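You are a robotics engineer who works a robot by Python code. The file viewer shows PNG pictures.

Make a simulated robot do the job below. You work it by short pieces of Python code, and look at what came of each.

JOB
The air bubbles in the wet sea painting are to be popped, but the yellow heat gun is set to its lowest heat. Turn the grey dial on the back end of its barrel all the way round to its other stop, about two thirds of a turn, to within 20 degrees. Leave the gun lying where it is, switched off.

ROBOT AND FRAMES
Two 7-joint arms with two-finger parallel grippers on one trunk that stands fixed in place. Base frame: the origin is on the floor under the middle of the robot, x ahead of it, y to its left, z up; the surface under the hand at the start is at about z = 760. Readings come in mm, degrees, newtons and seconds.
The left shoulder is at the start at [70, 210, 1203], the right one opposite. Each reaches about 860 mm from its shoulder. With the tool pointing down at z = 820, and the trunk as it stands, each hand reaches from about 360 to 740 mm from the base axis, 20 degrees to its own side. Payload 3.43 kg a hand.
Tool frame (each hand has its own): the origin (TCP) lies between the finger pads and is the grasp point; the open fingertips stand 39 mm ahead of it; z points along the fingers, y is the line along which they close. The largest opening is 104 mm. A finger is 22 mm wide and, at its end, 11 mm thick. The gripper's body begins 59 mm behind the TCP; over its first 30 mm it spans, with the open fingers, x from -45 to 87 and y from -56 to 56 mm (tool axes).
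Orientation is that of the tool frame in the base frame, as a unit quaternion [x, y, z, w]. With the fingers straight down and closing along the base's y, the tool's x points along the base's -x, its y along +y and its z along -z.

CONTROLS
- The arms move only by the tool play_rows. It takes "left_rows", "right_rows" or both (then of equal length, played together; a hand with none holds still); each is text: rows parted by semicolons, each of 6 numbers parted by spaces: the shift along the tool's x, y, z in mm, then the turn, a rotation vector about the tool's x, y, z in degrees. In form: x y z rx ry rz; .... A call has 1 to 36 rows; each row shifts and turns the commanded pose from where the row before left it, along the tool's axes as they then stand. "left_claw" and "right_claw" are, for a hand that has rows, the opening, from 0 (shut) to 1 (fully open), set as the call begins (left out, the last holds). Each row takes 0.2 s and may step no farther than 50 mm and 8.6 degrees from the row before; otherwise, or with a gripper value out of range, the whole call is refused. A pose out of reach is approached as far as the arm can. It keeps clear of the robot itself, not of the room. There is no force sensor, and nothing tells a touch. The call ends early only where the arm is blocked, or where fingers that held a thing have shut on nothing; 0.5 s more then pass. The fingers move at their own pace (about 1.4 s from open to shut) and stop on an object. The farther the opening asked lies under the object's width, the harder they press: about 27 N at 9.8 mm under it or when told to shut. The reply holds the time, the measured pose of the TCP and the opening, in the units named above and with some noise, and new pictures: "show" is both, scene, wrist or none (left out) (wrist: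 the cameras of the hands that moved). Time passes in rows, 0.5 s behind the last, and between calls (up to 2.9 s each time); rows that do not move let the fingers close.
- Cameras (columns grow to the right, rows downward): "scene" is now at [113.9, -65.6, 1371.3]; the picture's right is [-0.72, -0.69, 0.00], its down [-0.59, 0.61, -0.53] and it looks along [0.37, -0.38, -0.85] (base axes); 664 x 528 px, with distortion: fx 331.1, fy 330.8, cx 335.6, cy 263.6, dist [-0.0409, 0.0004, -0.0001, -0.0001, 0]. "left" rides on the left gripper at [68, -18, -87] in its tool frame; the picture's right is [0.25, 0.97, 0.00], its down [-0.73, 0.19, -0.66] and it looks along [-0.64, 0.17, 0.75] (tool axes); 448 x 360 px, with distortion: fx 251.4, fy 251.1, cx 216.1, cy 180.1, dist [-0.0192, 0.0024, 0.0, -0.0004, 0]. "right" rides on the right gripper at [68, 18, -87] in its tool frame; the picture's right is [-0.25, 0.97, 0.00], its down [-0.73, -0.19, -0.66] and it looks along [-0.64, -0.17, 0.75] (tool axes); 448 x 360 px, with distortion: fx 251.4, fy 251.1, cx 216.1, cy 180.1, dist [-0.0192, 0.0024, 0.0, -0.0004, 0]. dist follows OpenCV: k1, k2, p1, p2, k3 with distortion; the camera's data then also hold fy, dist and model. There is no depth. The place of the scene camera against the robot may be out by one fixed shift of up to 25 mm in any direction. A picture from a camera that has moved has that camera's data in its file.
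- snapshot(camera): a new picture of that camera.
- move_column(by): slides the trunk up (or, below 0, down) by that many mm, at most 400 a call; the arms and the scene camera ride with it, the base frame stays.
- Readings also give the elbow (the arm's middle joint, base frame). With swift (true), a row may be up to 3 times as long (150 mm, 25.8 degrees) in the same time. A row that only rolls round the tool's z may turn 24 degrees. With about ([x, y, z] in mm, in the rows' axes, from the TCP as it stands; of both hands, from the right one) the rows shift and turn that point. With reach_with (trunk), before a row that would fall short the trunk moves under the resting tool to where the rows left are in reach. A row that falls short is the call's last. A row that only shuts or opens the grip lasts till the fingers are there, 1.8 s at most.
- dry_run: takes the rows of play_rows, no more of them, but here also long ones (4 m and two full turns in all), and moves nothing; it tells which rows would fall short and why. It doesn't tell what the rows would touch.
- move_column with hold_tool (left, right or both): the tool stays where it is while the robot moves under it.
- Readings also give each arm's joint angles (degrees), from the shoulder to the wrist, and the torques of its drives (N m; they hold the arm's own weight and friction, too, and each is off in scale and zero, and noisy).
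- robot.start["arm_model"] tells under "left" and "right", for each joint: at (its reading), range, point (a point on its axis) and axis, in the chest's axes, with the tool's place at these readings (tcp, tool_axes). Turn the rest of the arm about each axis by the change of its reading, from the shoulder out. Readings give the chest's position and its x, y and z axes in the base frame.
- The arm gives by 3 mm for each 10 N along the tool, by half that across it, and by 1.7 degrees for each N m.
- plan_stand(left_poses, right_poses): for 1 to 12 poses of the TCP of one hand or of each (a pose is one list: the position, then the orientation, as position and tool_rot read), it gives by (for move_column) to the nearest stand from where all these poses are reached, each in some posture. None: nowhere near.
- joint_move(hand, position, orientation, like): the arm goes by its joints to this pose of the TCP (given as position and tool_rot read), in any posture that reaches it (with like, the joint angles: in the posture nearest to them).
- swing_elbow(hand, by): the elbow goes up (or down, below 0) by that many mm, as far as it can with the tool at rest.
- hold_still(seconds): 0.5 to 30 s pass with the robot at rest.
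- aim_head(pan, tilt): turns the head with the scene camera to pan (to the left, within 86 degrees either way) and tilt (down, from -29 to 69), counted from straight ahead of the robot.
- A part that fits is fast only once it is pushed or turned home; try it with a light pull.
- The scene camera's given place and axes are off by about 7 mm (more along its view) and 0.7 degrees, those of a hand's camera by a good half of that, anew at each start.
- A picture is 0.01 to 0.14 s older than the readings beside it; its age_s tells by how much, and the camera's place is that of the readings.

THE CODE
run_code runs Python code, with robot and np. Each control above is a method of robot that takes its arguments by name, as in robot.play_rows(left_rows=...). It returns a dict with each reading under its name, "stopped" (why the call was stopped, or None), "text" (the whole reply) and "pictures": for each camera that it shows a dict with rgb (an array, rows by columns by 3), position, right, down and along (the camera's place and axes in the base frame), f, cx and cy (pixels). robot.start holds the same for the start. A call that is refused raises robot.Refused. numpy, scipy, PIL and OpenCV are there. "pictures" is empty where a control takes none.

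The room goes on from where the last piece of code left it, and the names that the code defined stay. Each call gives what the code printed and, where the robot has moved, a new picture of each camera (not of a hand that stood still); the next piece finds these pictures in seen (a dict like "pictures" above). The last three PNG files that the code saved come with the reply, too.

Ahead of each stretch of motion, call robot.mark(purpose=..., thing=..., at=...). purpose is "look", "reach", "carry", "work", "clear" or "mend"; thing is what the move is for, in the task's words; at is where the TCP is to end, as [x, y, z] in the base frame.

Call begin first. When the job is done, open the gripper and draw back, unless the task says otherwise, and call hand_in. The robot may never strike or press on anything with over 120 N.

Request:
begin()

```text
The code runs in /workdir/runs/start0.
time: 0.0
left_position: [308.9, -2.2, 948.2]
left_tool_rot: [0.0, 1.0, 0.001, -0.001]
left_gripper_width: 104.2
left_joint angles: [109.5, 0.2, -105.5, 133.1, -65.7, 4.0, -138.9]
left_joint torques: [15.15, 0.99, 5.82, -0.01, -0.11, 0.09, -0.07]
left_elbow: [407.7, 184.9, 1317.1]
right_position: [328.5, -496.5, 961.7]
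right_tool_rot: [0.001, 1.0, 0.0, -0.001]
right_gripper_width: 103.7
right_joint angles: [-7.5, 102.5, 1.4, 116.5, -78.8, 8.2, 118.3]
right_joint torques: [8.27, 14.81, 6.48, -1.49, -0.01, -0.15, 0.02]
right_elbow: [111.1, -553.9, 1275.5]
trunk travel left (down, up): [-698.0, 242.0]
chest position: [4.9, -2.4, 1203.2]
chest axes: [[1.0, 0.0, -0.0029], [0.0, 1.0, 0.0023], [0.0029, -0.0023, 1.0]]
head pan, tilt: [-46.1, 58.0]
at 0 s; pictures: scene, right, left
```

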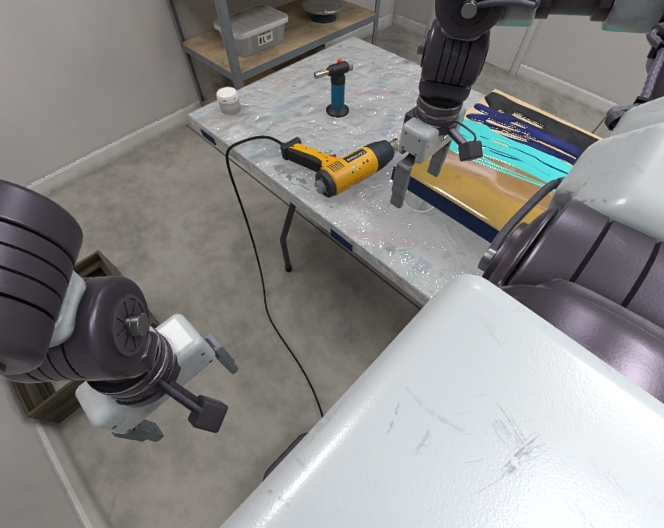

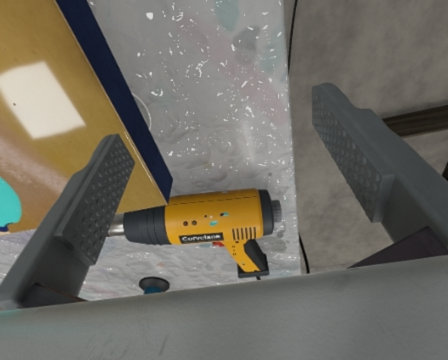

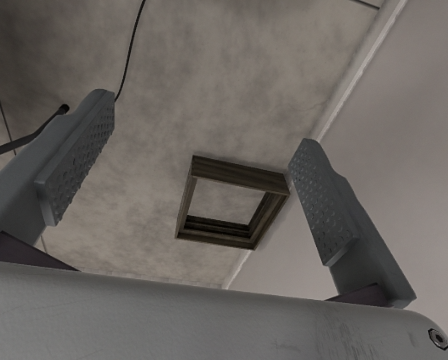

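```python
import numpy as np, cv2
from PIL import Image
s=robot.start
print(s.keys())
print(s['arm_model'])
for k,p in s['pictures'].items():
    print(k,{a:(b if a!='rgb' else b.shape) for a,b in p.items()})
def crop(p,box,sc,name):
    im=Image.fromarray(p['rgb']).crop(box)
    im=im.resize((im.width*sc,im.height*sc),Image.BICUBIC); im.save(name)
crop(s['pictures']['scene'],(260,110,440,230),6,'a.png')
crop(s['pictures']['right'],(90,160,330,310),5,'b.png')
```

```text
dict_keys(['stopped', 'text', 'time', 'left_position', 'left_tool_rot', 'left_gripper_width', 'left_joint angles', 'left_joint torques', 'left_elbow', 'right_position', 'right_tool_rot', 'right_gripper_width', 'right_joint angles', 'right_joint torques', 'right_elbow', 'trunk travel left (down, up)', 'chest position', 'chest axes', 'head pan, tilt', 'pictures', 'arm_model'])
{'left': {'at': [109.46, 0.2, -105.54, 133.08, -65.67, 3.99, -138.89], 'range': [[-66.0, 170.0], [-23.0, 147.0], [-147.0, 147.0], [2.0, 144.0], [-84.0, 84.0], [-115.0, 115.0], [-172.0, 172.0]], 'point': [[66.5, 141.6, 0.1], [66.5, 212.3, -0.1], [166.9, 212.8, 35.7], [403.9, 184.7, 111.7], [298.3, 7.0, 22.2], [302.6, 3.3, -53.4], [302.8, 3.1, -108.4]], 'axis': [[0.0, -1.0, 0.0023], [-0.3358, 0.0022, 0.9419], [-0.9419, -0.0043, -0.3358], [0.3227, 0.2659, -0.9084], [-0.7516, 0.6553, -0.0752], [0.6572, 0.7538, 0.0004], [-0.0045, 0.0033, 1.0]], 'slides': [False, False, False, False, False, False, False], 'tcp': [303.5, 2.7, -252.8], 'tool_axes': [[-1.0, -0.0004, -0.0045], [-0.0004, 1.0, -0.0033], [0.0045, -0.0033, -1.0]]}, 'right': {'at': [-7.47, 102.55, 1.39, 116.48, -78.8, 8.21, 118.31], 'range': [[-66.0, 170.0], [-23.0, 147.0], [-147.0, 147.0], [2.0, 144.0], [-84.0, 84.0], [-115.0, 115.0], [-172.0, 172.0]], 'point': [[66.5, -136.0, 0.8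], [66.5, -206.7, 0.9], [69.5, -310.6, 24.1], [106.5, -553.0, 75.1], [316.6, -481.3, 37.2], [322.0, -491.2, -37.7], [322.3, -491.4, -92.7]], 'axis': [[0.0, -1.0, 0.0023], [-0.9919, 0.0003, 0.1272], [0.0276, -0.9756, 0.2177], [0.1001, 0.2194, 0.9705], [0.4682, -0.871, 0.1487], [0.8806, 0.4738, 0.0021], [0.0047, -0.0043, -1.0]], 'slides': [False, False, False, False, False, False, False], 'tcp': [323.0, -492.0, -237.2], 'tool_axes': [[-1.0, 0.0005, -0.0047], [0.0005, 1.0, -0.0042], [0.0047, -0.0043, -1.0]]}}
scene {'position': array([ 113.9,  -65.6, 1371.3]), 'right': array([-7.208e-01, -6.931e-01,  5.000e-04]), 'down': array([-0.5891,  0.6123, -0.5273]), 'along': array([ 0.3652, -0.3803, -0.8497]), 'f': 331.1, 'cx': 335.6, 'cy': 263.6, 'fy': 330.8, 'dist': array([-0.0409,  0.0004, -0.0001, -0.0001,  0.    ]), 'model': 'radial', 'age_s': 0.135, 'rgb': (528, 664, 3)}
right {'position': array([ 259.4, -478. , 1046.7]), 'right': array([2.523e-01, 9.677e-01, 5.000e-04]), 'down': array([ 0.7313, -0.191 ,  0.6547]), 'along': array([ 0.6336, -0.1648, -0.7559]), 'f': 251.4, 'cx': 216.1, 'cy': 180.1, 'fy': 251.1, 'dist': array([-0.0192,  0.0024,  0.    , -0.0004,  0.    ]), 'model': 'radial', 'age_s': 0.115, 'rgb': (360, 448, 3)}
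left {'position': array([ 241.2,  -19.8, 1035.4]), 'right': array([-0.2538,  0.9673,  0.0017]), 'down': array([0.7296, 0.1903, 0.6568]), 'along': array([ 0.6349,  0.168 , -0.754 ]), 'f': 251.4, 'cx': 216.1, 'cy': 180.1, 'fy': 251.1, 'dist': array([-0.0192,  0.0024,  0.    , -0.0004,  0.    ]), 'model': 'radial', 'age_s': 0.107, 'rgb': (360, 448, 3)}
at 0 s; pictures: a.png, b.png
```

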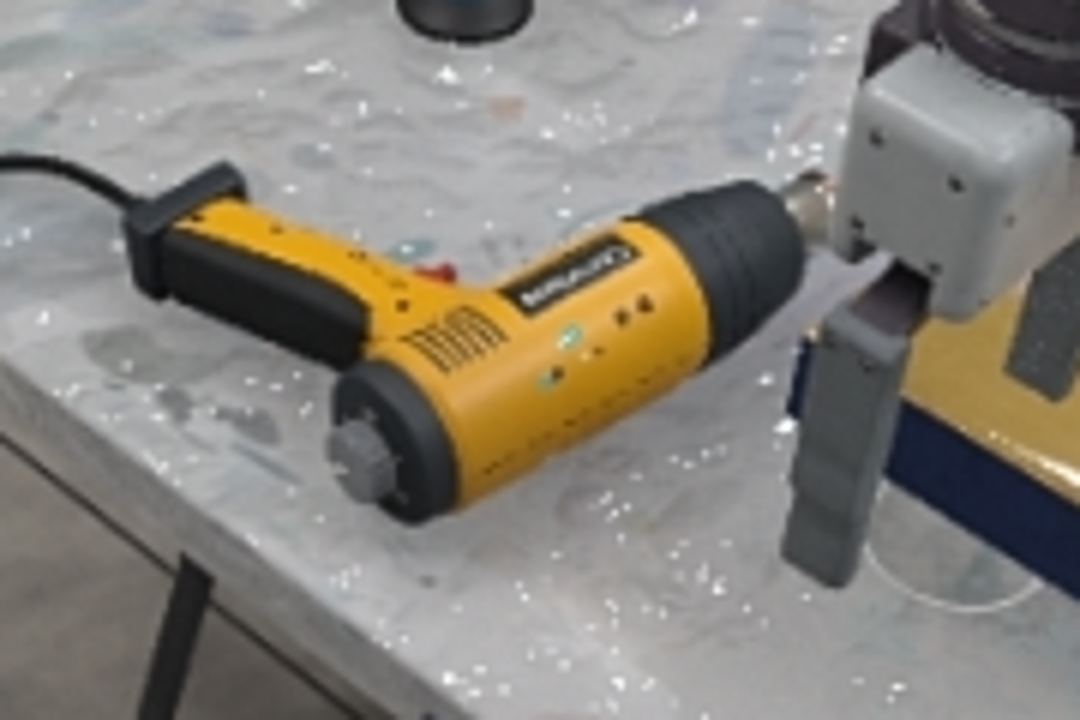

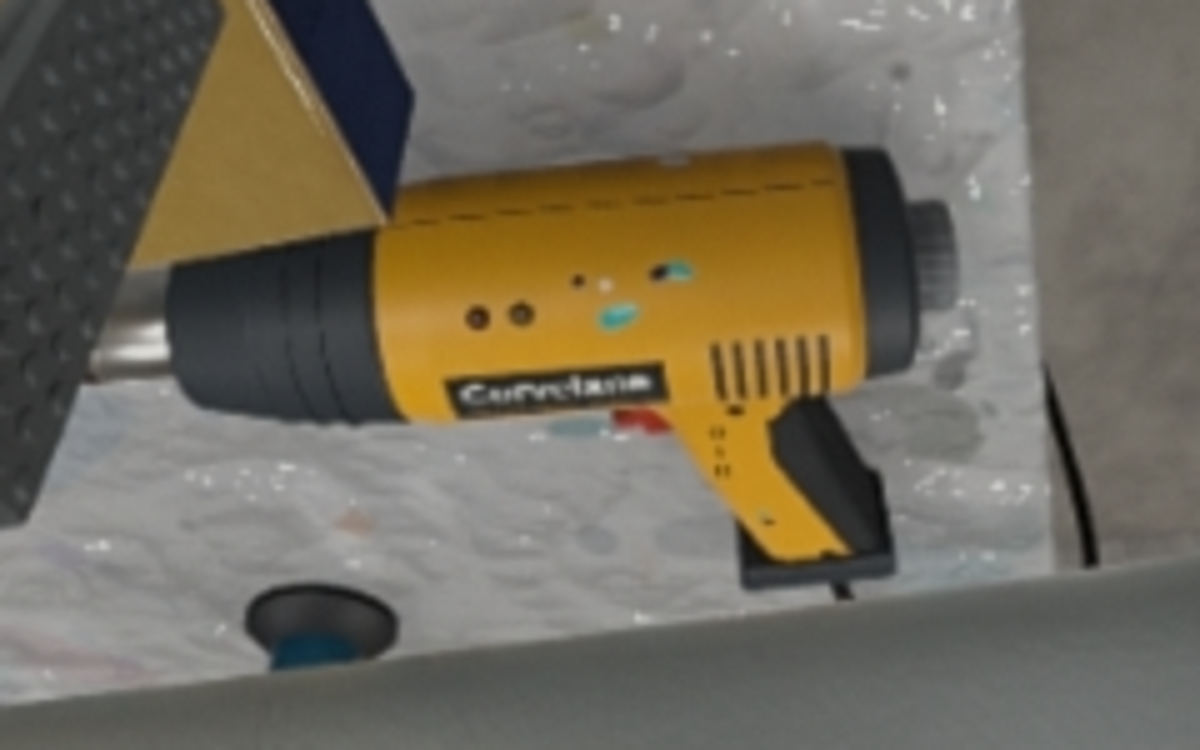

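```python
from scipy.spatial.transform import Rotation as R
def KD(p): return np.array([[p['f'],0,p['cx']],[0,p['fy'],p['cy']],[0,0,1]]),np.array(p['dist'],float)
def ray(p,u,v):
    K,D=KD(p)
    x,y=cv2.undistortPoints(np.array([[[u,v]]],float),K,D)[0,0]
    d=x*p['right']+y*p['down']+p['along']
    return np.array(p['position'],float),d/np.linalg.norm(d)
def proj(p,P):
    K,D=KD(p); P=np.atleast_2d(P)-p['position']
    C=P@np.array([p['right'],p['down'],p['along']]).T
    return cv2.projectPoints(C.astype(float),np.zeros(3),np.zeros(3),K,D)[0][:,0]
def tri(*rs):
    A=np.zeros((3,3));b=np.zeros(3)
    for o,d in rs:
        M=np.eye(3)-np.outer(d,d);A+=M;b+=M@o
    P=np.linalg.solve(A,b)
    return P.round(1),[round(float(np.linalg.norm(np.cross(P-o,d))),1) for o,d in rs]
def onz(r,z):
    o,d=r; return (o+d*(z-o[2])/d[2]).round(1)
S=s['pictures']['scene'];Rr=s['pictures']['right']
def a(u,v): return ray(S,260+(u+.5)/6-.5,110+(v+.5)/6-.5)
def b(u,v): return ray(Rr,90+(u+.5)/5-.5,160+(v+.5)/5-.5)
for n,pa,pb in [('screw1',(645,303),(478,318)),('screw2',(623,317),(520,314)),('teal',(569,336),(618,316)),('dark',(556,375),(659,273)),('dialface',(355,462),(954,255)),('spot',(428,581),(901,71)),('red',(506,105),(354,521)),('tealtab',(410,248),(575,428)),('hscrew',(402,304),(736,410)),('lab',(500,290),(668,402)),('lab2',(527,320),(663,363)),('lab3',(641,253),(445,381))]:
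    print(n,tri(a(*pa),b(*pb)))
for uv in [(189,119),(250,160),(330,222),(420,294)]: print(onz(ray(S,*uv),760))
for uv in [(284,0),(290,130),(296,230),(300,272)]: print(onz(ray(Rr,*uv),760))
crop(S,(160,20,664,330),3,'a.png')
crop(S,(305,160,345,205),20,'b.png')
```

```text
screw1 (array([ 504.8, -583.4,  823.7]), [5.3, 5.3])
screw2 (array([ 506.9, -572.2,  822.5]), [5.6, 5.6])
teal (array([ 513.9, -546.8,  823.6]), [5.0, 5.0])
dark (array([ 509.4, -534.3,  814.4]), [5.3, 5.3])
dialface (array([ 545.1, -454.7,  796.5]), [3.9, 3.9])
spot (array([ 510.3, -458.9,  750.1]), [4.8, 4.8])
red (array([ 698.7, -712.3,  754.2]), [5.9, 5.9])
tealtab (array([ 660.9, -603.9,  751. ]), [5.6, 5.6])
hscrew (array([ 590.5, -528.5,  805.1]), [4.8, 4.8])
lab (array([ 545.9, -540.7,  831.1]), [4.5, 4.5])
lab2 (array([ 528.3, -537.6,  829.7]), [5.6, 5.6])
lab3 (array([ 519. , -596.8,  832.3]), [4.9, 4.9])
[1058.4 -403.6  760. ]
[ 774.3 -417.   760. ]
[ 466.3 -413.3  760. ]
[ 200.  -406.6  760. ]
[ 299.5 -422.5  760. ]
[ 441.  -426.7  760. ]
[ 653.6 -429.6  760. ]
[ 809.  -428.1  760. ]
at 0 s; pictures: a.png, b.png
```

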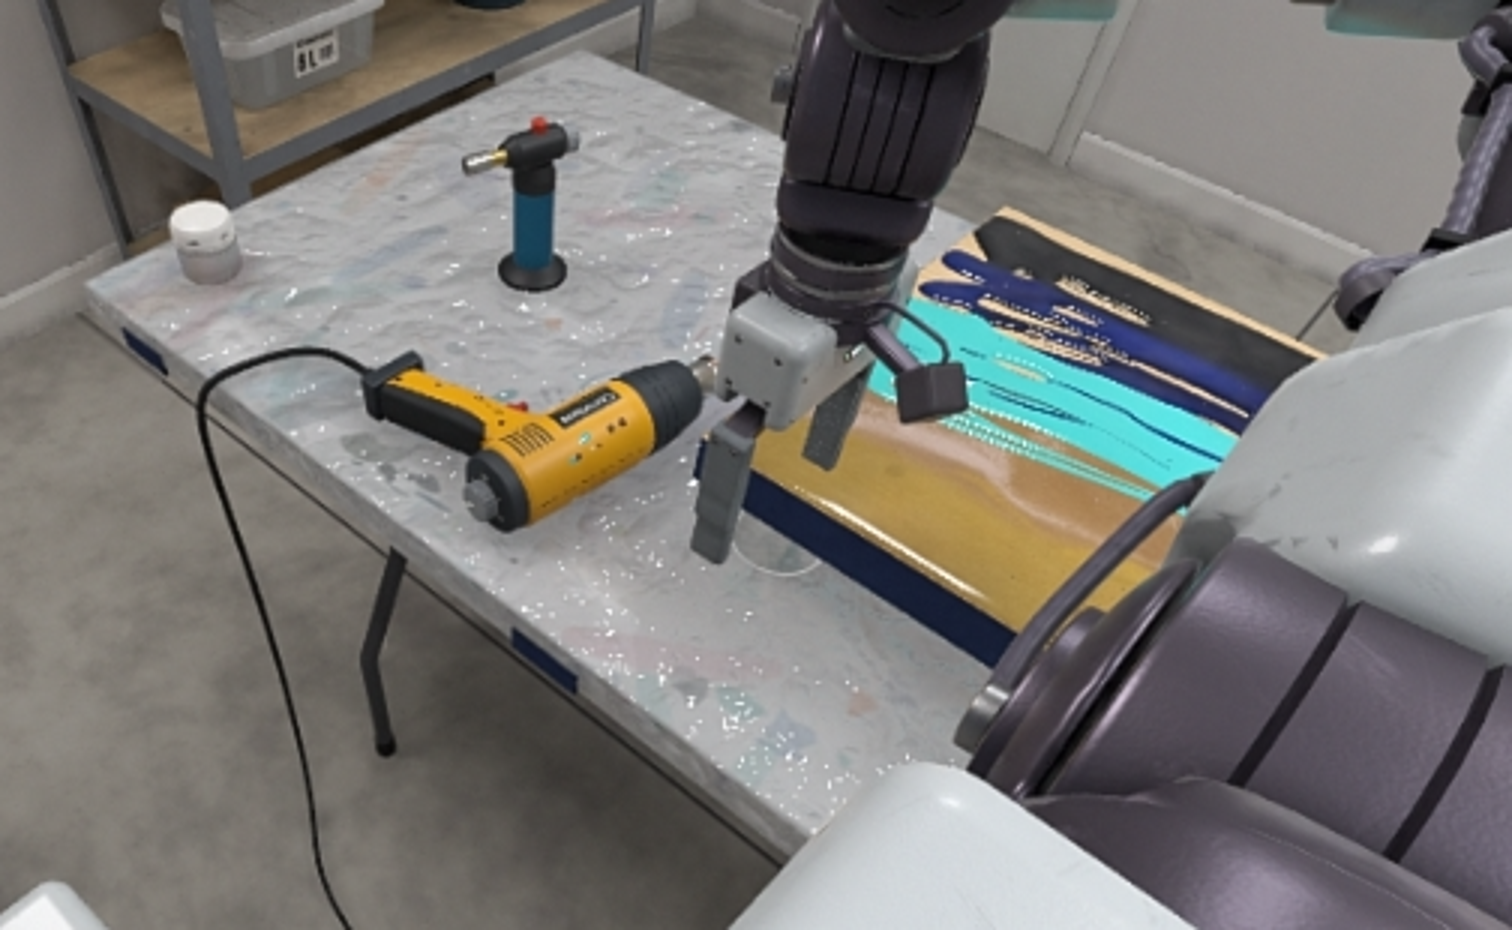

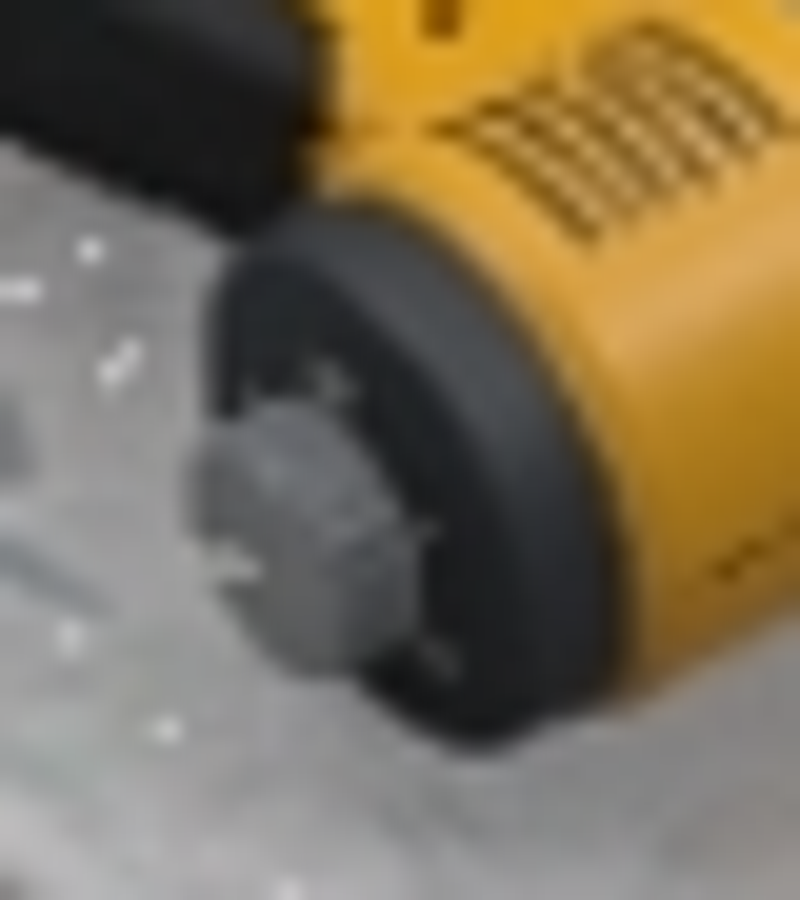

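```python
def avg(cam,n=8):
    ps=[robot.snapshot(camera=cam)['pictures'][cam] for i in range(n)]
    p=dict(ps[-1]); p['rgb']=np.mean([q['rgb'].astype(float) for q in ps],0).round().astype(np.uint8)
    for k in ['position','right','down','along']: p[k]=np.mean([q[k] for q in ps],0)
    return p
S=avg('scene',8); Rr=avg('right',6)
def rect(p,C,n,half=45,sc=8,gain=1.0):
    n=np.array(n,float);n/=np.linalg.norm(n)
    r=np.cross([0,0,1],n);r/=np.linalg.norm(r); u=np.cross(n,r)
    g=(np.arange(2*half*sc)+.5)/sc-half
    X,Y=np.meshgrid(g,-g)
    P=np.array(C)+X[...,None]*r+Y[...,None]*u
    uv=proj(p,P.reshape(-1,3)).reshape(len(g),len(g),2).astype(np.float32)
    return np.clip(cv2.remap(p['rgb'],uv[...,0],uv[...,1],cv2.INTER_CUBIC)*gain,0,255).astype(np.uint8)
n0=np.array([0.16,0.987,0])
C=onz(a(355,462),795);print(C)
Image.fromarray(rect(S,C,n0,60,7,1.8)).save('a.png')
crop(S,(305,160,345,205),20,'b.png')
crop(Rr,(240,175,300,245),14,'c.png')
```

```text
[ 541.7 -452.5  795. ]
at 0 s; pictures: a.png, b.png, c.png
```

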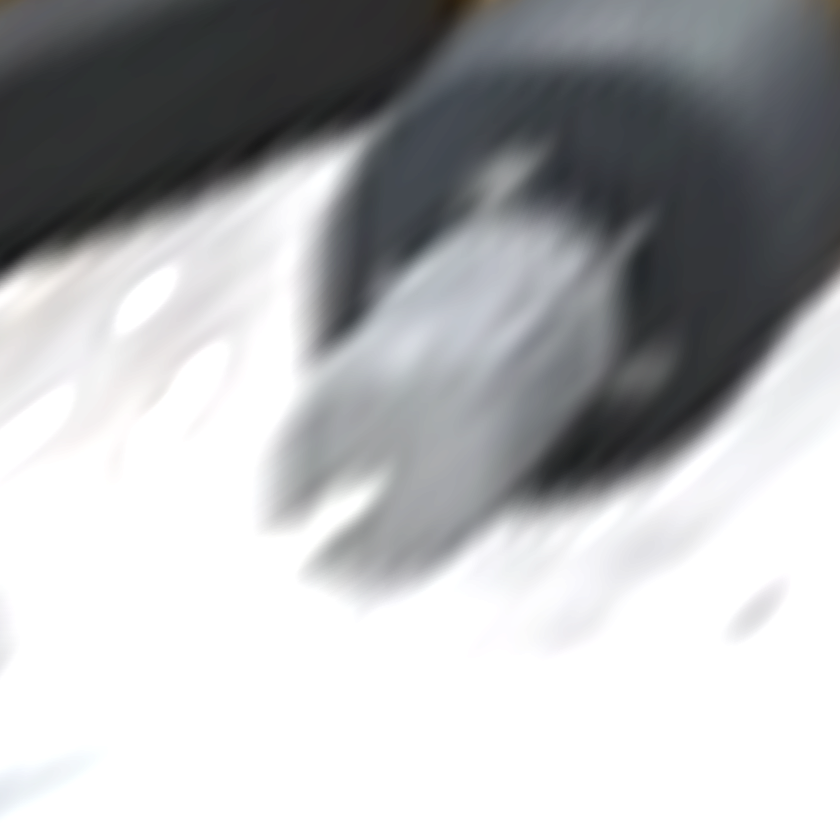

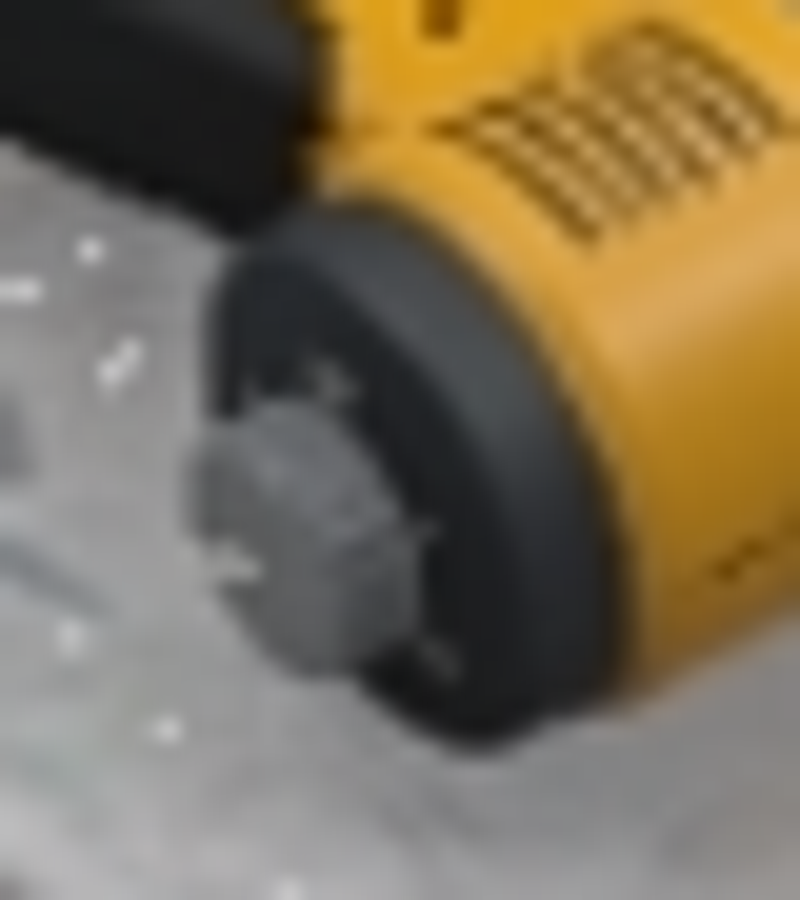

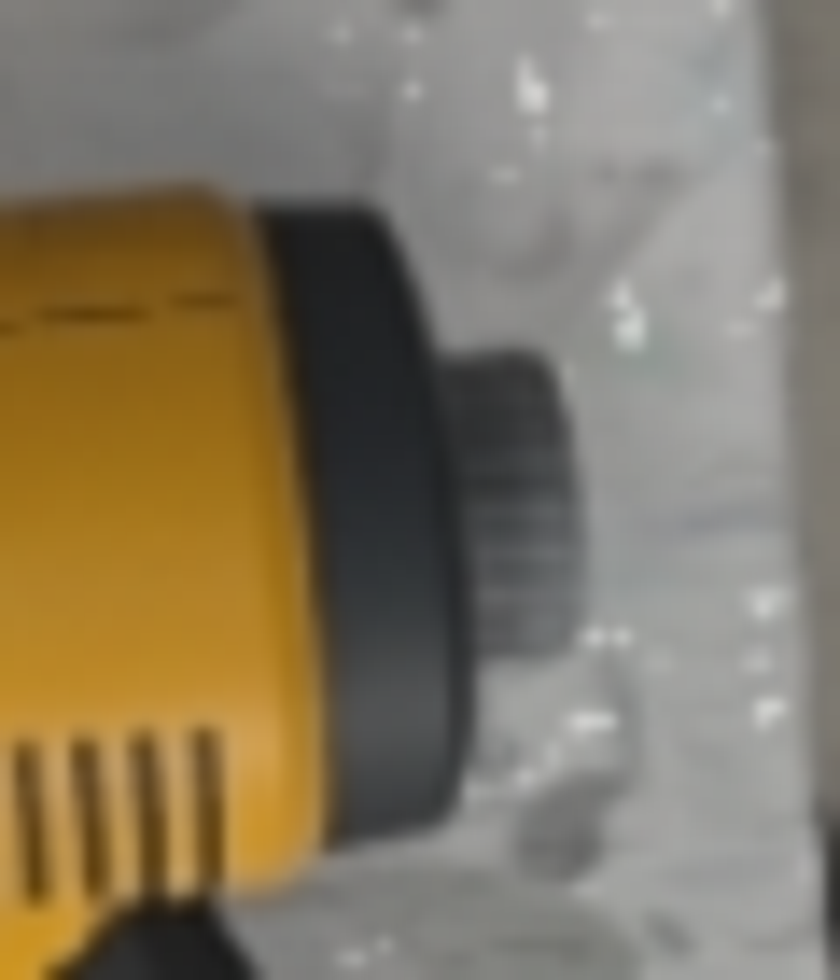

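```python
from scipy.optimize import least_squares
M=s['arm_model']['right']
def fk(q,chest=None,full=False):
    T=np.eye(4);pts=[]
    for i in range(7):
        ax=np.array(M['axis'][i]);ax=ax/np.linalg.norm(ax);pt=np.array(M['point'][i])
        pts.append(T[:3,:3]@pt+T[:3,3])
        Ri=R.from_rotvec(ax*np.radians(q[i]-M['at'][i])).as_matrix()
        Ti=np.eye(4);Ti[:3,:3]=Ri;Ti[:3,3]=pt-Ri@pt;T=T@Ti
    p=T[:3,:3]@np.array(M['tcp'])+T[:3,3];Rt=T[:3,:3]@np.array(M['tool_axes']).T
    A=np.array(s['chest axes']).T;c=np.array(s['chest position'] if chest is None else chest)
    if full: return A@p+c,A@Rt,[A@x+c for x in pts]
    return A@p+c,A@Rt
print(fk(s['right_joint angles']))
lo,hi=np.array(M['range']).T
def ik(p,Rt,q0,chest,w=0.02):
    def f(q):
        pp,RR=fk(q,chest)
        return np.r_[pp-p,np.degrees(R.from_matrix(RR@Rt.T).as_rotvec())*4,w*(q-q0)]
    r=least_squares(f,np.clip(q0,lo+1,hi-1),bounds=(lo,hi));return r.x,np.linalg.norm(r.fun[:6])
def ori(n,roll):
    z=-np.array(n,float)/np.linalg.norm(n);x=np.array([0,0,1.])-z[2]*z;x/=np.linalg.norm(x);y=np.cross(z,x)
    return np.c_[x,y,z]@R.from_euler('z',roll,degrees=True).as_matrix()
Cd=np.array([543,-456,795.])
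rng=np.random.default_rng(0)
for dz in [0,-100,-150,-200,-250]:
    ch=np.array(s['chest position'])+[0,0,dz]
    for back in [30,90]:
        q,e=ik(Cd+back*n0,ori(n0,0),np.array(s['right_joint angles']),ch)
        print(dz,back,q.round(0),round(e,1),fk(q,ch,True)[2][3].round(0))
poses=[list(Cd+bk*n0)+list(R.from_matrix(ori(n0,r)).as_quat()) for bk,r in [(100,0),(30,0),(30,120),(30,240),(100,240)]]
print(robot.plan_stand(right_poses=poses))
```

```text
(array([ 327.07760365, -493.61174906,  963.57968088]), array([[-1.00001432e+00,  5.02273994e-05,  1.45426249e-03],
       [ 7.49682669e-05,  1.00001093e+00, -1.24711149e-03],
       [-1.45218941e-03, -1.14937244e-03, -1.00002530e+00]]))
0 30 [-66. 147.  22. 104. -71. -22.  63.] 248.0 [ 361. -393. 1301.]
0 90 [-66. 147.  28. 107. -73. -20.  65.] 269.0 [ 361. -391. 1303.]
-100 30 [-66. 147.  29. 102. -84. -22.  63.] 199.7 [ 362. -390. 1204.]
-100 90 [-66. 147.  34. 104. -84. -21.  63.] 225.4 [ 362. -388. 1205.]
-150 30 [-66. 147.  30.  98. -84. -24.  59.] 184.6 [ 362. -390. 1154.]
-150 90 [-66. 147.  35. 101. -84. -23.  59.] 213.3 [ 362. -388. 1156.]
-200 30 [-66. 147.  30.  94. -84. -27.  54.] 179.0 [ 362. -390. 1104.]
-200 90 [-66. 147.  36.  98. -84. -26.  54.] 209.9 [ 362. -388. 1106.]
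-250 30 [-61. 147.  29.  95. -84. -26.  50.] 180.7 [ 351. -390. 1079.]
-250 90 [-60. 147.  34. 100. -84. -25.  52.] 211.9 [ 349. -388. 1087.]
{'stopped': None, 'text': 'by: -200.0', 'by': -200.0, 'pictures': {}}
at 0 s; pictures: scene
```

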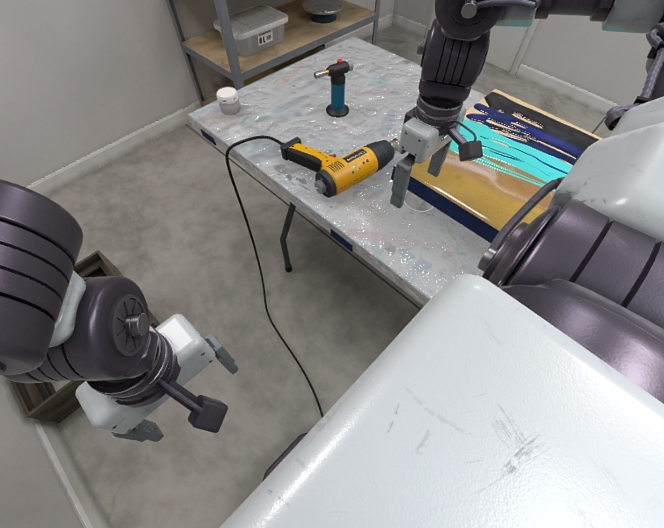

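```python
for dz in [-150,-200,-280]:
    ch=np.array(s['chest position'])+[0,0,dz]
    sols=[]
    for t in range(30):
        q0=rng.uniform(lo,hi)
        q,e=ik(Cd+30*n0,ori(n0,0),q0,ch)
        if e<1.5: sols.append(q)
    sols.sort(key=lambda q:(np.sign(q[5]),q[1]))
    print(dz)
    for q in sols: print('  ',q.round(0),fk(q,ch,True)[2][3].round(0))
```

```text
-150
   [ 74. -23. 128.  62. -53.  52.  81.] [390. -92. 943.]
   [ 74. -23. 128.  62. -53.  52.  81.] [390. -92. 943.]
   [ 55. -23.  57.  60.  59.  51. 157.] [358. -94. 875.]
   [ 74. -23. 128.  62. -53.  52.  81.] [390. -92. 943.]
   [ 54. -21.  51.  56.  67.  48. 164.] [ 359. -106.  871.]
   [ 75. -18. 141.  54. -72.  45.  67.] [ 398. -119.  942.]
   [ 54. -17.  43.  50.  78.  42. 172.] [ 363. -123.  867.]
   [ 75. -15. 147.  49. -80.  41.  61.] [ 400. -132.  939.]
-200
   [ 54. -23.  45.  67.  66.  43. 153.] [356. -90. 825.]
   [ 54. -23.  45.  67.  66.  43. 153.] [356. -90. 825.]
   [ 83. -23. 137.  68. -60.  45.  75.] [402. -89. 943.]
   [ 54. -23.  45.  67.  66.  43. 153.] [356. -90. 825.]
   [ 85. -20. 146.  65. -71.  41.  68.] [ 408. -106.  947.]
   [ 85. -19. 147.  64. -72.  40.  68.] [ 409. -109.  947.]
   [ 52. -16.  28.  58.  84.  31. 165.] [ 359. -124.  811.]
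   [ 52. -16.  28.  59.  84.  31. 165.] [ 359. -124.  811.]
   [ 52. -16.  28.  59.  84.  31. 165.] [ 359. -124.  811.]
   [ 52. -16.  28.  58.  84.  31. 165.] [ 359. -124.  811.]
   [ 52. -16.  28.  59.  84.  31. 165.] [ 359. -124.  811.]
-280
   [ 96. -23. 145.  77. -65.  39.  69.] [406. -86. 936.]
   [ 56. -23.  36.  75.  69.  37. 142.] [363. -87. 759.]
   [ 56. -23.  36.  75.  69.  37. 142.] [363. -87. 759.]
   [ 56. -23.  36.  75.  69.  37. 142.] [363. -87. 759.]
   [ 96. -23. 145.  77. -65.  39.  69.] [406. -86. 936.]
   [ 96. -23. 145.  77. -65.  39.  69.] [406. -86. 936.]
   [ 56. -23.  36.  75.  69.  37. 142.] [363. -87. 759.]
   [ 96. -23. 145.  77. -65.  39.  69.] [406. -86. 936.]
   [ 56. -23.  36.  75.  69.  37. 142.] [363. -87. 759.]
   [ 56. -23.  36.  75.  69.  37. 142.] [363. -87. 759.]
   [ 54. -16.  21.  70.  84.  27. 149.] [ 367. -120.  745.]
   [ 54. -16.  21.  70.  84.  27. 149.] [ 366. -120.  744.]
at 0 s; pictures: none, as the robot has not moved
```

```python
Ns=[]
for f,p1,p2 in [(b,(400,187),(825,143)),(b,(400,222),(835,181)),(b,(445,381),(663,363)),(a,(480,470),(700,355)),(a,(460,510),(703,372)),(a,(490,290),(630,218))]:
    n=np.cross(f(*p1)[1],f(*p2)[1]);Ns.append(n)
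    d=np.cross(n,[0,0,1]);print(np.degrees(np.arctan(d[0]/d[1])).round(1))
print(np.linalg.svd(np.array(Ns))[2][-1])
L=s['pictures']['left']
print('wall',[onz(ray(L,*uv),0) for uv in [(310,135),(388,0),(222,285)]])
def ikm(p,Rt,q0,chest):
    # the posture with the most room to the joint limits
    def f(q):
        pp,RR=fk(q,chest)
        m=np.minimum(q-lo,hi-q)[:6]
        return np.r_[(pp-p)*5,np.degrees(R.from_matrix(RR@Rt.T).as_rotvec())*20,3*np.exp(-m/8)]
    r=least_squares(f,np.clip(q0,lo+1,hi-1),bounds=(lo,hi));return r.x,np.linalg.norm(r.fun[:6])/5
qA=np.array([83,-20,137,68,-60,45,-105.]);qB=np.array([54,-20,45,67,66,43,-117.])
for nm,q0,roll in [('A',qA,-180),('B',qB,-270)]:
  for dz in [-60,-100,-150,-200,-260]:
    ch=np.array(s['chest position'])+[0,0,dz]
    for back in [28,70,110]:
        q,e=ikm(Cd+back*n0,ori(n0,roll),q0,ch)
        print(nm,dz,back,q.round(0),round(e,1),fk(q,ch,True)[2][3].round(0))
```

```text
6.5
7.0
7.0
10.4
8.4
8.9
[ 0.19131289  0.9790252  -0.07006452]
wall [array([726.1, 569.7,   0. ]), array([178.6, 570.6,   0. ]), array([2263.1,  565.6,    0. ])]
A -60 28 [  52.   -8.  107.   21.  -64.   78. -111.] 0.0 [ 346. -187.  918.]
A -60 70 [  51.  -10.   98.   18.  -60.   88. -109.] 0.0 [ 344. -176.  917.]
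A -60 110 [  51.  -12.   91.   16.  -53.   96. -103.] 0.0 [ 345. -162.  920.]
A -100 28 [  63.  -15.  128.   38.  -71.   57. -115.] 0.0 [ 374. -143.  927.]
A -100 70 [  57.  -15.  113.   28.  -74.   74. -122.] 0.0 [ 359. -144.  903.]
A -100 110 [  52.  -13.   89.   18.  -72.   97. -125.] 0.0 [ 351. -160.  889.]
A -150 28 [  75.  -19.  138.   56.  -68.   47. -110.] 0.0 [ 397. -114.  943.]
A -150 70 [  72.  -21.  136.   48.  -76.   53. -119.] 0.0 [ 387. -103.  927.]
A -150 110 [  65.  -23.  122.   39.  -80.   66. -127.] 0.0 [372. -96. 899.]
A -200 28 [  84.  -21.  142.   67.  -65.   43. -108.] 0.0 [405. -98. 945.]
A -200 70 [  83.  -23.  144.   60.  -75.   46. -116.] 0.0 [399. -87. 936.]
A -200 110 [  73.  -23.  129.   42.  -84.   61. -133.] 9.9 [387. -92. 885.]
A -260 28 [  93.  -23.  144.   75.  -64.   40. -109.] 0.0 [406. -87. 939.]
A -260 70 [  90.  -23.  147.   64.  -77.   44. -121.] 7.2 [405. -86. 920.]
A -260 110 [  88.  -23.  147.   55.  -84.   46. -130.] 20.5 [404. -86. 906.]
B -60 28 [ 61.  -8.  83.  21.  64.  78. -90.] 0.0 [ 384. -192.  973.]
B -60 70 [ 62.  -9.  93.  19.  60.  88. -92.] 0.0 [ 385. -181.  977.]
B -60 110 [ 63. -12.  99.  17.  53.  95. -98.] 0.0 [ 384. -166.  977.]
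B -100 28 [ 58. -15.  62.  38.  72.  57. -92.] 0.0 [ 375. -145.  928.]
B -100 70 [ 63. -15.  77.  28.  74.  73. -85.] 0.0 [ 388. -148.  952.]
B -100 110 [ 67. -12. 100.  19.  72.  96. -83.] 0.0 [ 396. -164.  963.]
B -150 28 [  54.  -18.   45.   52.   75.   44. -101.] 0.0 [ 362. -119.  867.]
B -150 70 [ 58. -21.  52.  47.  78.  52. -96.] 0.0 [ 369. -102.  889.]
B -150 110 [ 65. -23.  67.  38.  80.  66. -88.] 0.0 [382. -98. 919.]
B -200 28 [  53.  -19.   36.   62.   76.   37. -110.] 0.0 [ 358. -110.  816.]
B -200 70 [  56.  -23.   39.   58.   80.   43. -105.] 0.0 [361. -89. 834.]
B -200 110 [ 68. -23.  63.  40.  84.  65. -91.] 10.8 [389. -95. 889.]
B -260 28 [  54.  -19.   29.   71.   77.   33. -121.] 0.0 [ 362. -106.  765.]
B -260 70 [  56.  -23.   30.   66.   81.   37. -116.] 0.0 [362. -84. 779.]
B -260 110 [  54.  -23.   23.   65.   84.   35. -114.] 25.0 [355. -81. 769.]
at 0 s; pictures: none, as the robot has not moved
```

```python
n0=np.array([np.sin(np.radians(7.5)),np.cos(np.radians(7.5)),0])
print('painting corner',tri(a(805,340),b(388,220)),tri(a(790,410),b(413,97)))
q0=np.array(s['right_joint angles']);ch=np.array(s['chest position'])+[0,0,-130]
for nm,qq,roll in [('A',qA,-180),('B',qB,-300)]:
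    q1,e=ikm(Cd+95*n0,ori(n0,roll),qq,ch);print(nm,q1.round(0),e)
    for t in np.linspace(0,1,11):
        p,Rt,pts=fk(q0+(q1-q0)*t,None,True)
        print('  ',p.round(0),Rt[:,2].round(2),Rt[:,0].round(2),pts[3].round(0),pts[5].round(0))
def rows_to(p0,R0,p1,R1,n):
    out=[];rv=R.from_matrix(R0.T@R1).as_rotvec()
    Rc=R0
    for i in range(n):
        d=Rc.T@((p1-p0)/n); out.append(np.r_[d,np.degrees(rv/n)]); Rc=Rc@R.from_rotvec(rv/n).as_matrix()
    return out
def txt(rows): return '; '.join(' '.join('%.3f'%v for v in r) for r in rows)
p0=np.array(s['right_position']);R0=R.from_quat(s['right_tool_rot']).as_matrix()
print(robot.dry_run(right_rows=txt(rows_to(p0,R0,Cd+95*n0+[0,0,130],ori(n0,-180),20))))
```

```text
painting corner (array([ 418.5, -567.7,  869.2]), [6.4, 6.4]) (array([ 421.8, -570.7,  828.4]), [5.3, 5.3])
A [  66.  -22.  130.   41.  -78.   58. -122.] 0.009591880799337505
   [ 327. -494.  964.] [ 0. -0. -1.] [-1.  0. -0.] [ 112. -556. 1276.] [ 327. -493. 1163.]
   [ 413. -460. 1016.] [ 0.33  0.28 -0.9 ] [-0.88 -0.25 -0.4 ] [ 101. -564. 1211.] [ 347. -515. 1196.]
   [ 467. -451. 1099.] [ 0.61  0.5  -0.61] [-0.51 -0.35 -0.79] [ 106. -559. 1145.] [ 345. -551. 1221.]
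   [ 483. -470. 1183.] [ 0.77  0.62 -0.18] [ 0.03 -0.32 -0.95] [ 127. -540. 1082.] [ 330. -593. 1220.]
   [ 467. -512. 1243.] [0.76 0.59 0.29] [ 0.53 -0.29 -0.8 ] [ 162. -506. 1029.] [ 317. -628. 1184.]
   [ 437. -564. 1258.] [0.59 0.4  0.7 ] [ 0.8  -0.36 -0.47] [ 206. -460.  989.] [ 320. -643. 1118.]
   [ 415. -606. 1223.] [0.33 0.09 0.94] [ 0.8  -0.56 -0.23] [ 256. -401.  966.] [ 349. -624. 1035.]
   [ 416. -619. 1150.] [ 0.06 -0.28  0.96] [ 0.62 -0.74 -0.26] [ 304. -333.  963.] [ 405. -562.  959.]
   [ 448. -586. 1059.] [-0.14 -0.64  0.76] [ 0.42 -0.73 -0.54] [ 343. -257.  978.] [ 475. -459.  908.]
   [ 501. -499.  978.] [-0.2  -0.89  0.41] [ 0.23 -0.45 -0.86] [ 368. -177. 1008.] [ 541. -321.  896.]
   [ 555. -362.  925.] [-0.13 -0.99  0.  ] [ 0. -0. -1.] [ 373.  -98. 1049.] [ 581. -164.  925.]
B [  59.  -22.   58.   41.   79.   58. -120.] 0.012455995075411157
   [ 327. -494.  964.] [ 0. -0. -1.] [-1.  0. -0.] [ 112. -556. 1276.] [ 327. -493. 1163.]
   [ 448. -438. 1002.] [ 0.44  0.36 -0.83] [-0.82 -0.22 -0.53] [ 102. -564. 1207.] [ 361. -509. 1167.]
   [ 536. -427. 1102.] [ 0.75  0.54 -0.37] [-0.29 -0.24 -0.93] [ 108. -557. 1137.] [ 386. -535. 1176.]
   [ 570. -469. 1212.] [0.85 0.49 0.18] [ 0.34 -0.26 -0.9 ] [ 130. -535. 1072.] [ 401. -568. 1177.]
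   [ 556. -551. 1283.] [0.73 0.24 0.64] [ 0.67 -0.45 -0.59] [ 165. -499. 1018.] [ 410. -599. 1156.]
   [ 517. -638. 1284.] [ 0.47 -0.11  0.87] [ 0.54 -0.75 -0.39] [ 209. -450.  979.] [ 423. -615. 1110.]
   [ 486. -694. 1217.] [ 0.19 -0.47  0.86] [ 0.1  -0.87 -0.49] [ 257. -390.  958.] [ 449. -601. 1045.]
   [ 481. -693. 1113.] [-0.04 -0.74  0.68] [-0.39 -0.61 -0.69] [ 302. -321.  956.] [ 488. -546.  978.]
   [ 501. -626. 1011.] [-0.16 -0.9   0.42] [-0.78 -0.14 -0.61] [ 339. -248.  972.] [ 533. -448.  928.]
   [ 532. -508.  944.] [-0.19 -0.97  0.17] [-0.98  0.17 -0.13] [ 363. -173. 1002.] [ 570. -315.  909.]
   [ 555. -362.  925.] [-0.13 -0.99  0.  ] [-0.86  0.11  0.5 ] [ 370.  -99. 1043.] [ 581. -164.  925.]
{'stopped': None, 'text': 'right hand would fall short: row 6, 7, 8, 9, 10, 11, 12, 13, 14, 15, 16, 17, 18, 19, 20 (row 6: joint 7 at its end (1 is at the shoulder); short by 7.0 mm and 3.0 degrees; the last pose is in reach with the trunk moved by -50.0 mm; with reach_with the robot looks for a place from which the rows are in reach)', 'right hand would fall short': 'row 6, 7, 8, 9, 10, 11, 12, 13, 14, 15, 16, 17, 18, 19, 20 (row 6: joint 7 at its end (1 is at the shoulder); short by 7.0 mm and 3.0 degrees; the last pose is in reach with the trunk moved by -50.0 mm; with reach_with the robot looks for a place from which the rows are in reach)', 'pictures': {}}
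at 0 s; pictures: scene
```

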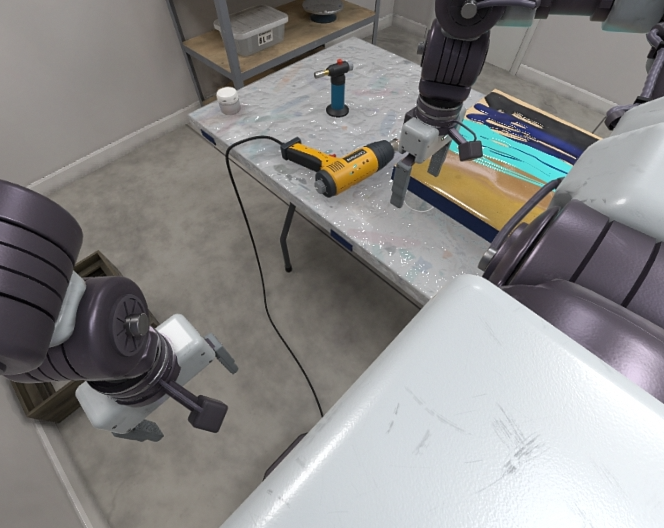

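```python
import time
from scipy.sparse import lil_matrix
def plan(q0,q1,N=16):
    Q=np.linspace(q0,q1,N+1)
    def f(x):
        QQ=np.vstack([q0,x.reshape(-1,7),q1]);F=[fk(q) for q in QQ];r=[]
        for i in range(N):
            m=np.minimum(QQ[i]-lo,hi-QQ[i])
            r.append(np.r_[(QQ[i+1]-QQ[i])*[1,1,1,1,1,1,.6],(F[i+1][0]-F[i][0])*0.8,np.degrees(F[i+1][1][:,2]-F[i][1][:,2])*1.5,8*np.exp(-m/8)])
        return np.concatenate(r)
    sp=lil_matrix((20*N,7*(N-1)))
    for i in range(N):
        for j in (i-1,i):
            if 0<=j<N-1: sp[20*i:20*i+20,7*j:7*j+7]=1
    r=least_squares(f,Q[1:-1].ravel(),bounds=(np.tile(lo,N-1),np.tile(hi,N-1)),jac_sparsity=sp,max_nfev=40)
    return np.vstack([q0,r.x.reshape(-1,7),q1]),r.cost
plans={}
for nm,qq,roll in [('A',qA,-180),('B',qB,-300)]:
    q1,e=ikm(Cd+85*n0,ori(n0,roll),qq,ch)
    t0=time.time();Q,c=plan(q0,q1);plans[nm]=Q;print(nm,c,time.time()-t0)
    for q in Q:
        p,Rt,pts=fk(q,None,True)
        print('  ',q.round(0),p.round(0),Rt[:,2].round(2),Rt[:,0].round(2),pts[3].round(0))
```

```text
A 7817.099174438734 0.7874197959899902
   [ -8. 102.   1. 116. -79.   8. 118.] [ 327. -494.  964.] [ 0. -0. -1.] [-1.  0. -0.] [ 112. -556. 1276.]
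   [-11.  95.  11. 116. -81.   3. 103.] [ 355. -487.  954.] [ 0.11  0.02 -0.99] [-0.97 -0.23 -0.12] [ 108. -562. 1236.]
   [-15.  86.  22. 115. -82.  -3.  89.] [ 379. -482.  947.] [ 0.26  0.06 -0.96] [-0.87 -0.41 -0.26] [  95. -564. 1184.]
   [-18.  74.  32. 115. -82.  -9.  74.] [ 400. -478.  940.] [ 0.44  0.11 -0.89] [-0.75 -0.51 -0.43] [  71. -555. 1118.]
   [-17.  60.  41. 116. -79. -14.  59.] [ 415. -476.  936.] [ 0.62  0.15 -0.77] [-0.61 -0.52 -0.6 ] [  46. -526. 1043.]
   [-13.  44.  47. 115. -77. -17.  44.] [ 429. -473.  932.] [ 0.78  0.16 -0.6 ] [-0.46 -0.49 -0.74] [  36. -473.  967.]
   [ -8.  29.  54. 114. -75. -18.  29.] [ 442. -469.  928.] [ 0.9   0.14 -0.4 ] [-0.31 -0.42 -0.85] [  48. -402.  905.]
   [ -1.  14.  62. 111. -73. -16.  14.] [ 455. -465.  924.] [ 0.98  0.07 -0.2 ] [-0.16 -0.36 -0.92] [  80. -323.  866.]
   [  7.   2.  70. 107. -71. -12.  -1.] [ 468. -460.  920.] [ 1.   -0.03  0.01] [-0.   -0.31 -0.95] [ 124. -249.  853.]
   [ 15.  -8.  79. 101. -70.  -7. -16.] [ 481. -453.  917.] [ 0.97 -0.16  0.19] [ 0.14 -0.3  -0.95] [ 171. -190.  862.]
   [ 24. -15.  88.  94. -70.   0. -30.] [ 494. -445.  914.] [ 0.89 -0.31  0.34] [ 0.24 -0.32 -0.92] [ 215. -147.  883.]
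   [ 33. -19.  98.  86. -71.   8. -45.] [ 506. -436.  912.] [ 0.76 -0.47  0.45] [ 0.3  -0.35 -0.89] [ 254. -119.  911.]
   [ 41. -22. 106.  77. -72.  17. -60.] [ 518. -426.  912.] [ 0.6  -0.63  0.49] [ 0.31 -0.38 -0.87] [ 287. -104.  940.]
   [ 48. -23. 114.  68. -74.  26. -75.] [ 529. -415.  913.] [ 0.41 -0.79  0.47] [ 0.27 -0.39 -0.88] [315. -97. 969.]
   [ 55. -23. 121.  59. -75.  36. -90.] [ 539. -402.  916.] [ 0.21 -0.91  0.37] [ 0.19 -0.33 -0.93] [339. -94. 998.]
   [  62.  -23.  127.   51.  -76.   45. -105.] [ 547. -387.  920.] [ 0.03 -0.98  0.2 ] [ 0.09 -0.2  -0.98] [ 360.  -95. 1027.]
   [  68.  -21.  133.   44.  -77.   55. -120.] [ 554. -372.  925.] [-0.13 -0.99  0.  ] [ 0. -0. -1.] [ 377. -100. 1055.]
B 7902.378980444339 1.1246492862701416
   [ -8. 102.   1. 116. -79.   8. 118.] [ 327. -494.  964.] [ 0. -0. -1.] [-1.  0. -0.] [ 112. -556. 1276.]
   [-11.  98.   7. 119. -77.  -1. 103.] [ 354. -488.  952.] [ 0.13 -0.05 -0.99] [-0.95 -0.3  -0.11] [ 111. -560. 1252.]
   [-15.  93.  12. 121. -75. -12.  88.] [ 380. -483.  941.] [ 0.28 -0.09 -0.96] [-0.82 -0.55 -0.19] [ 107. -563. 1220.]
   [-19.  86.  18. 123. -72. -23.  73.] [ 404. -478.  931.] [ 0.43 -0.12 -0.9 ] [-0.67 -0.71 -0.23] [  94. -564. 1180.]
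   [-23.  76.  23. 124. -65. -33.  58.] [ 425. -475.  923.] [ 0.58 -0.13 -0.8 ] [-0.57 -0.77 -0.29] [  69. -557. 1126.]
   [-24.  63.  26. 124. -52. -41.  43.] [ 442. -471.  917.] [ 0.73 -0.15 -0.67] [-0.54 -0.73 -0.42] [  35. -532. 1057.]
   [-22.  48.  26. 124. -37. -44.  28.] [ 457. -468.  913.] [ 0.83 -0.19 -0.53] [-0.52 -0.61 -0.59] [  10. -481.  982.]
   [-18.  32.  25. 123. -20. -44.  14.] [ 470. -464.  910.] [ 0.88 -0.26 -0.39] [-0.47 -0.44 -0.76] [   6. -407.  914.]
   [-13.  17.  24. 120.  -5. -39.  -1.] [ 482. -459.  908.] [ 0.89 -0.37 -0.25] [-0.37 -0.29 -0.88] [  25. -322.  869.]
   [ -6.   3.  22. 117.  10. -31. -16.] [ 495. -452.  907.] [ 0.85 -0.51 -0.14] [-0.27 -0.2  -0.94] [  60. -241.  849.]
   [  0.  -7.  21. 112.  22. -20. -31.] [ 507. -444.  906.] [ 0.75 -0.66 -0.06] [-0.24 -0.19 -0.95] [ 103. -177.  850.]
   [  8. -14.  20. 105.  33.  -7. -46.] [ 518. -435.  907.] [ 0.61 -0.79 -0.01] [-0.32 -0.24 -0.92] [ 147. -134.  863.]
   [ 16. -18.  21.  96.  43.   7. -61.] [ 529. -425.  909.] [ 0.44 -0.9   0.02] [-0.51 -0.27 -0.82] [ 193. -107.  884.]
   [ 25. -21.  24.  84.  52.  20. -76.] [ 538. -414.  911.] [ 0.26 -0.96  0.04] [-0.75 -0.23 -0.63] [240. -92. 912.]
   [ 36. -23.  30.  71.  62.  32. -91.] [ 545. -402.  915.] [ 0.1  -0.99  0.04] [-0.94 -0.1  -0.32] [288. -86. 949.]
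   [  47.  -23.   41.   56.   70.   43. -106.] [ 551. -388.  919.] [-0.04 -1.    0.03] [-1.    0.04  0.09] [332. -89. 992.]
   [  58.  -22.   55.   43.   78.   55. -121.] [ 554. -372.  925.] [-0.13 -0.99  0.  ] [-0.86  0.11  0.5 ] [ 367. -100. 1036.]
at 0 s; pictures: none, as the robot has not moved
```

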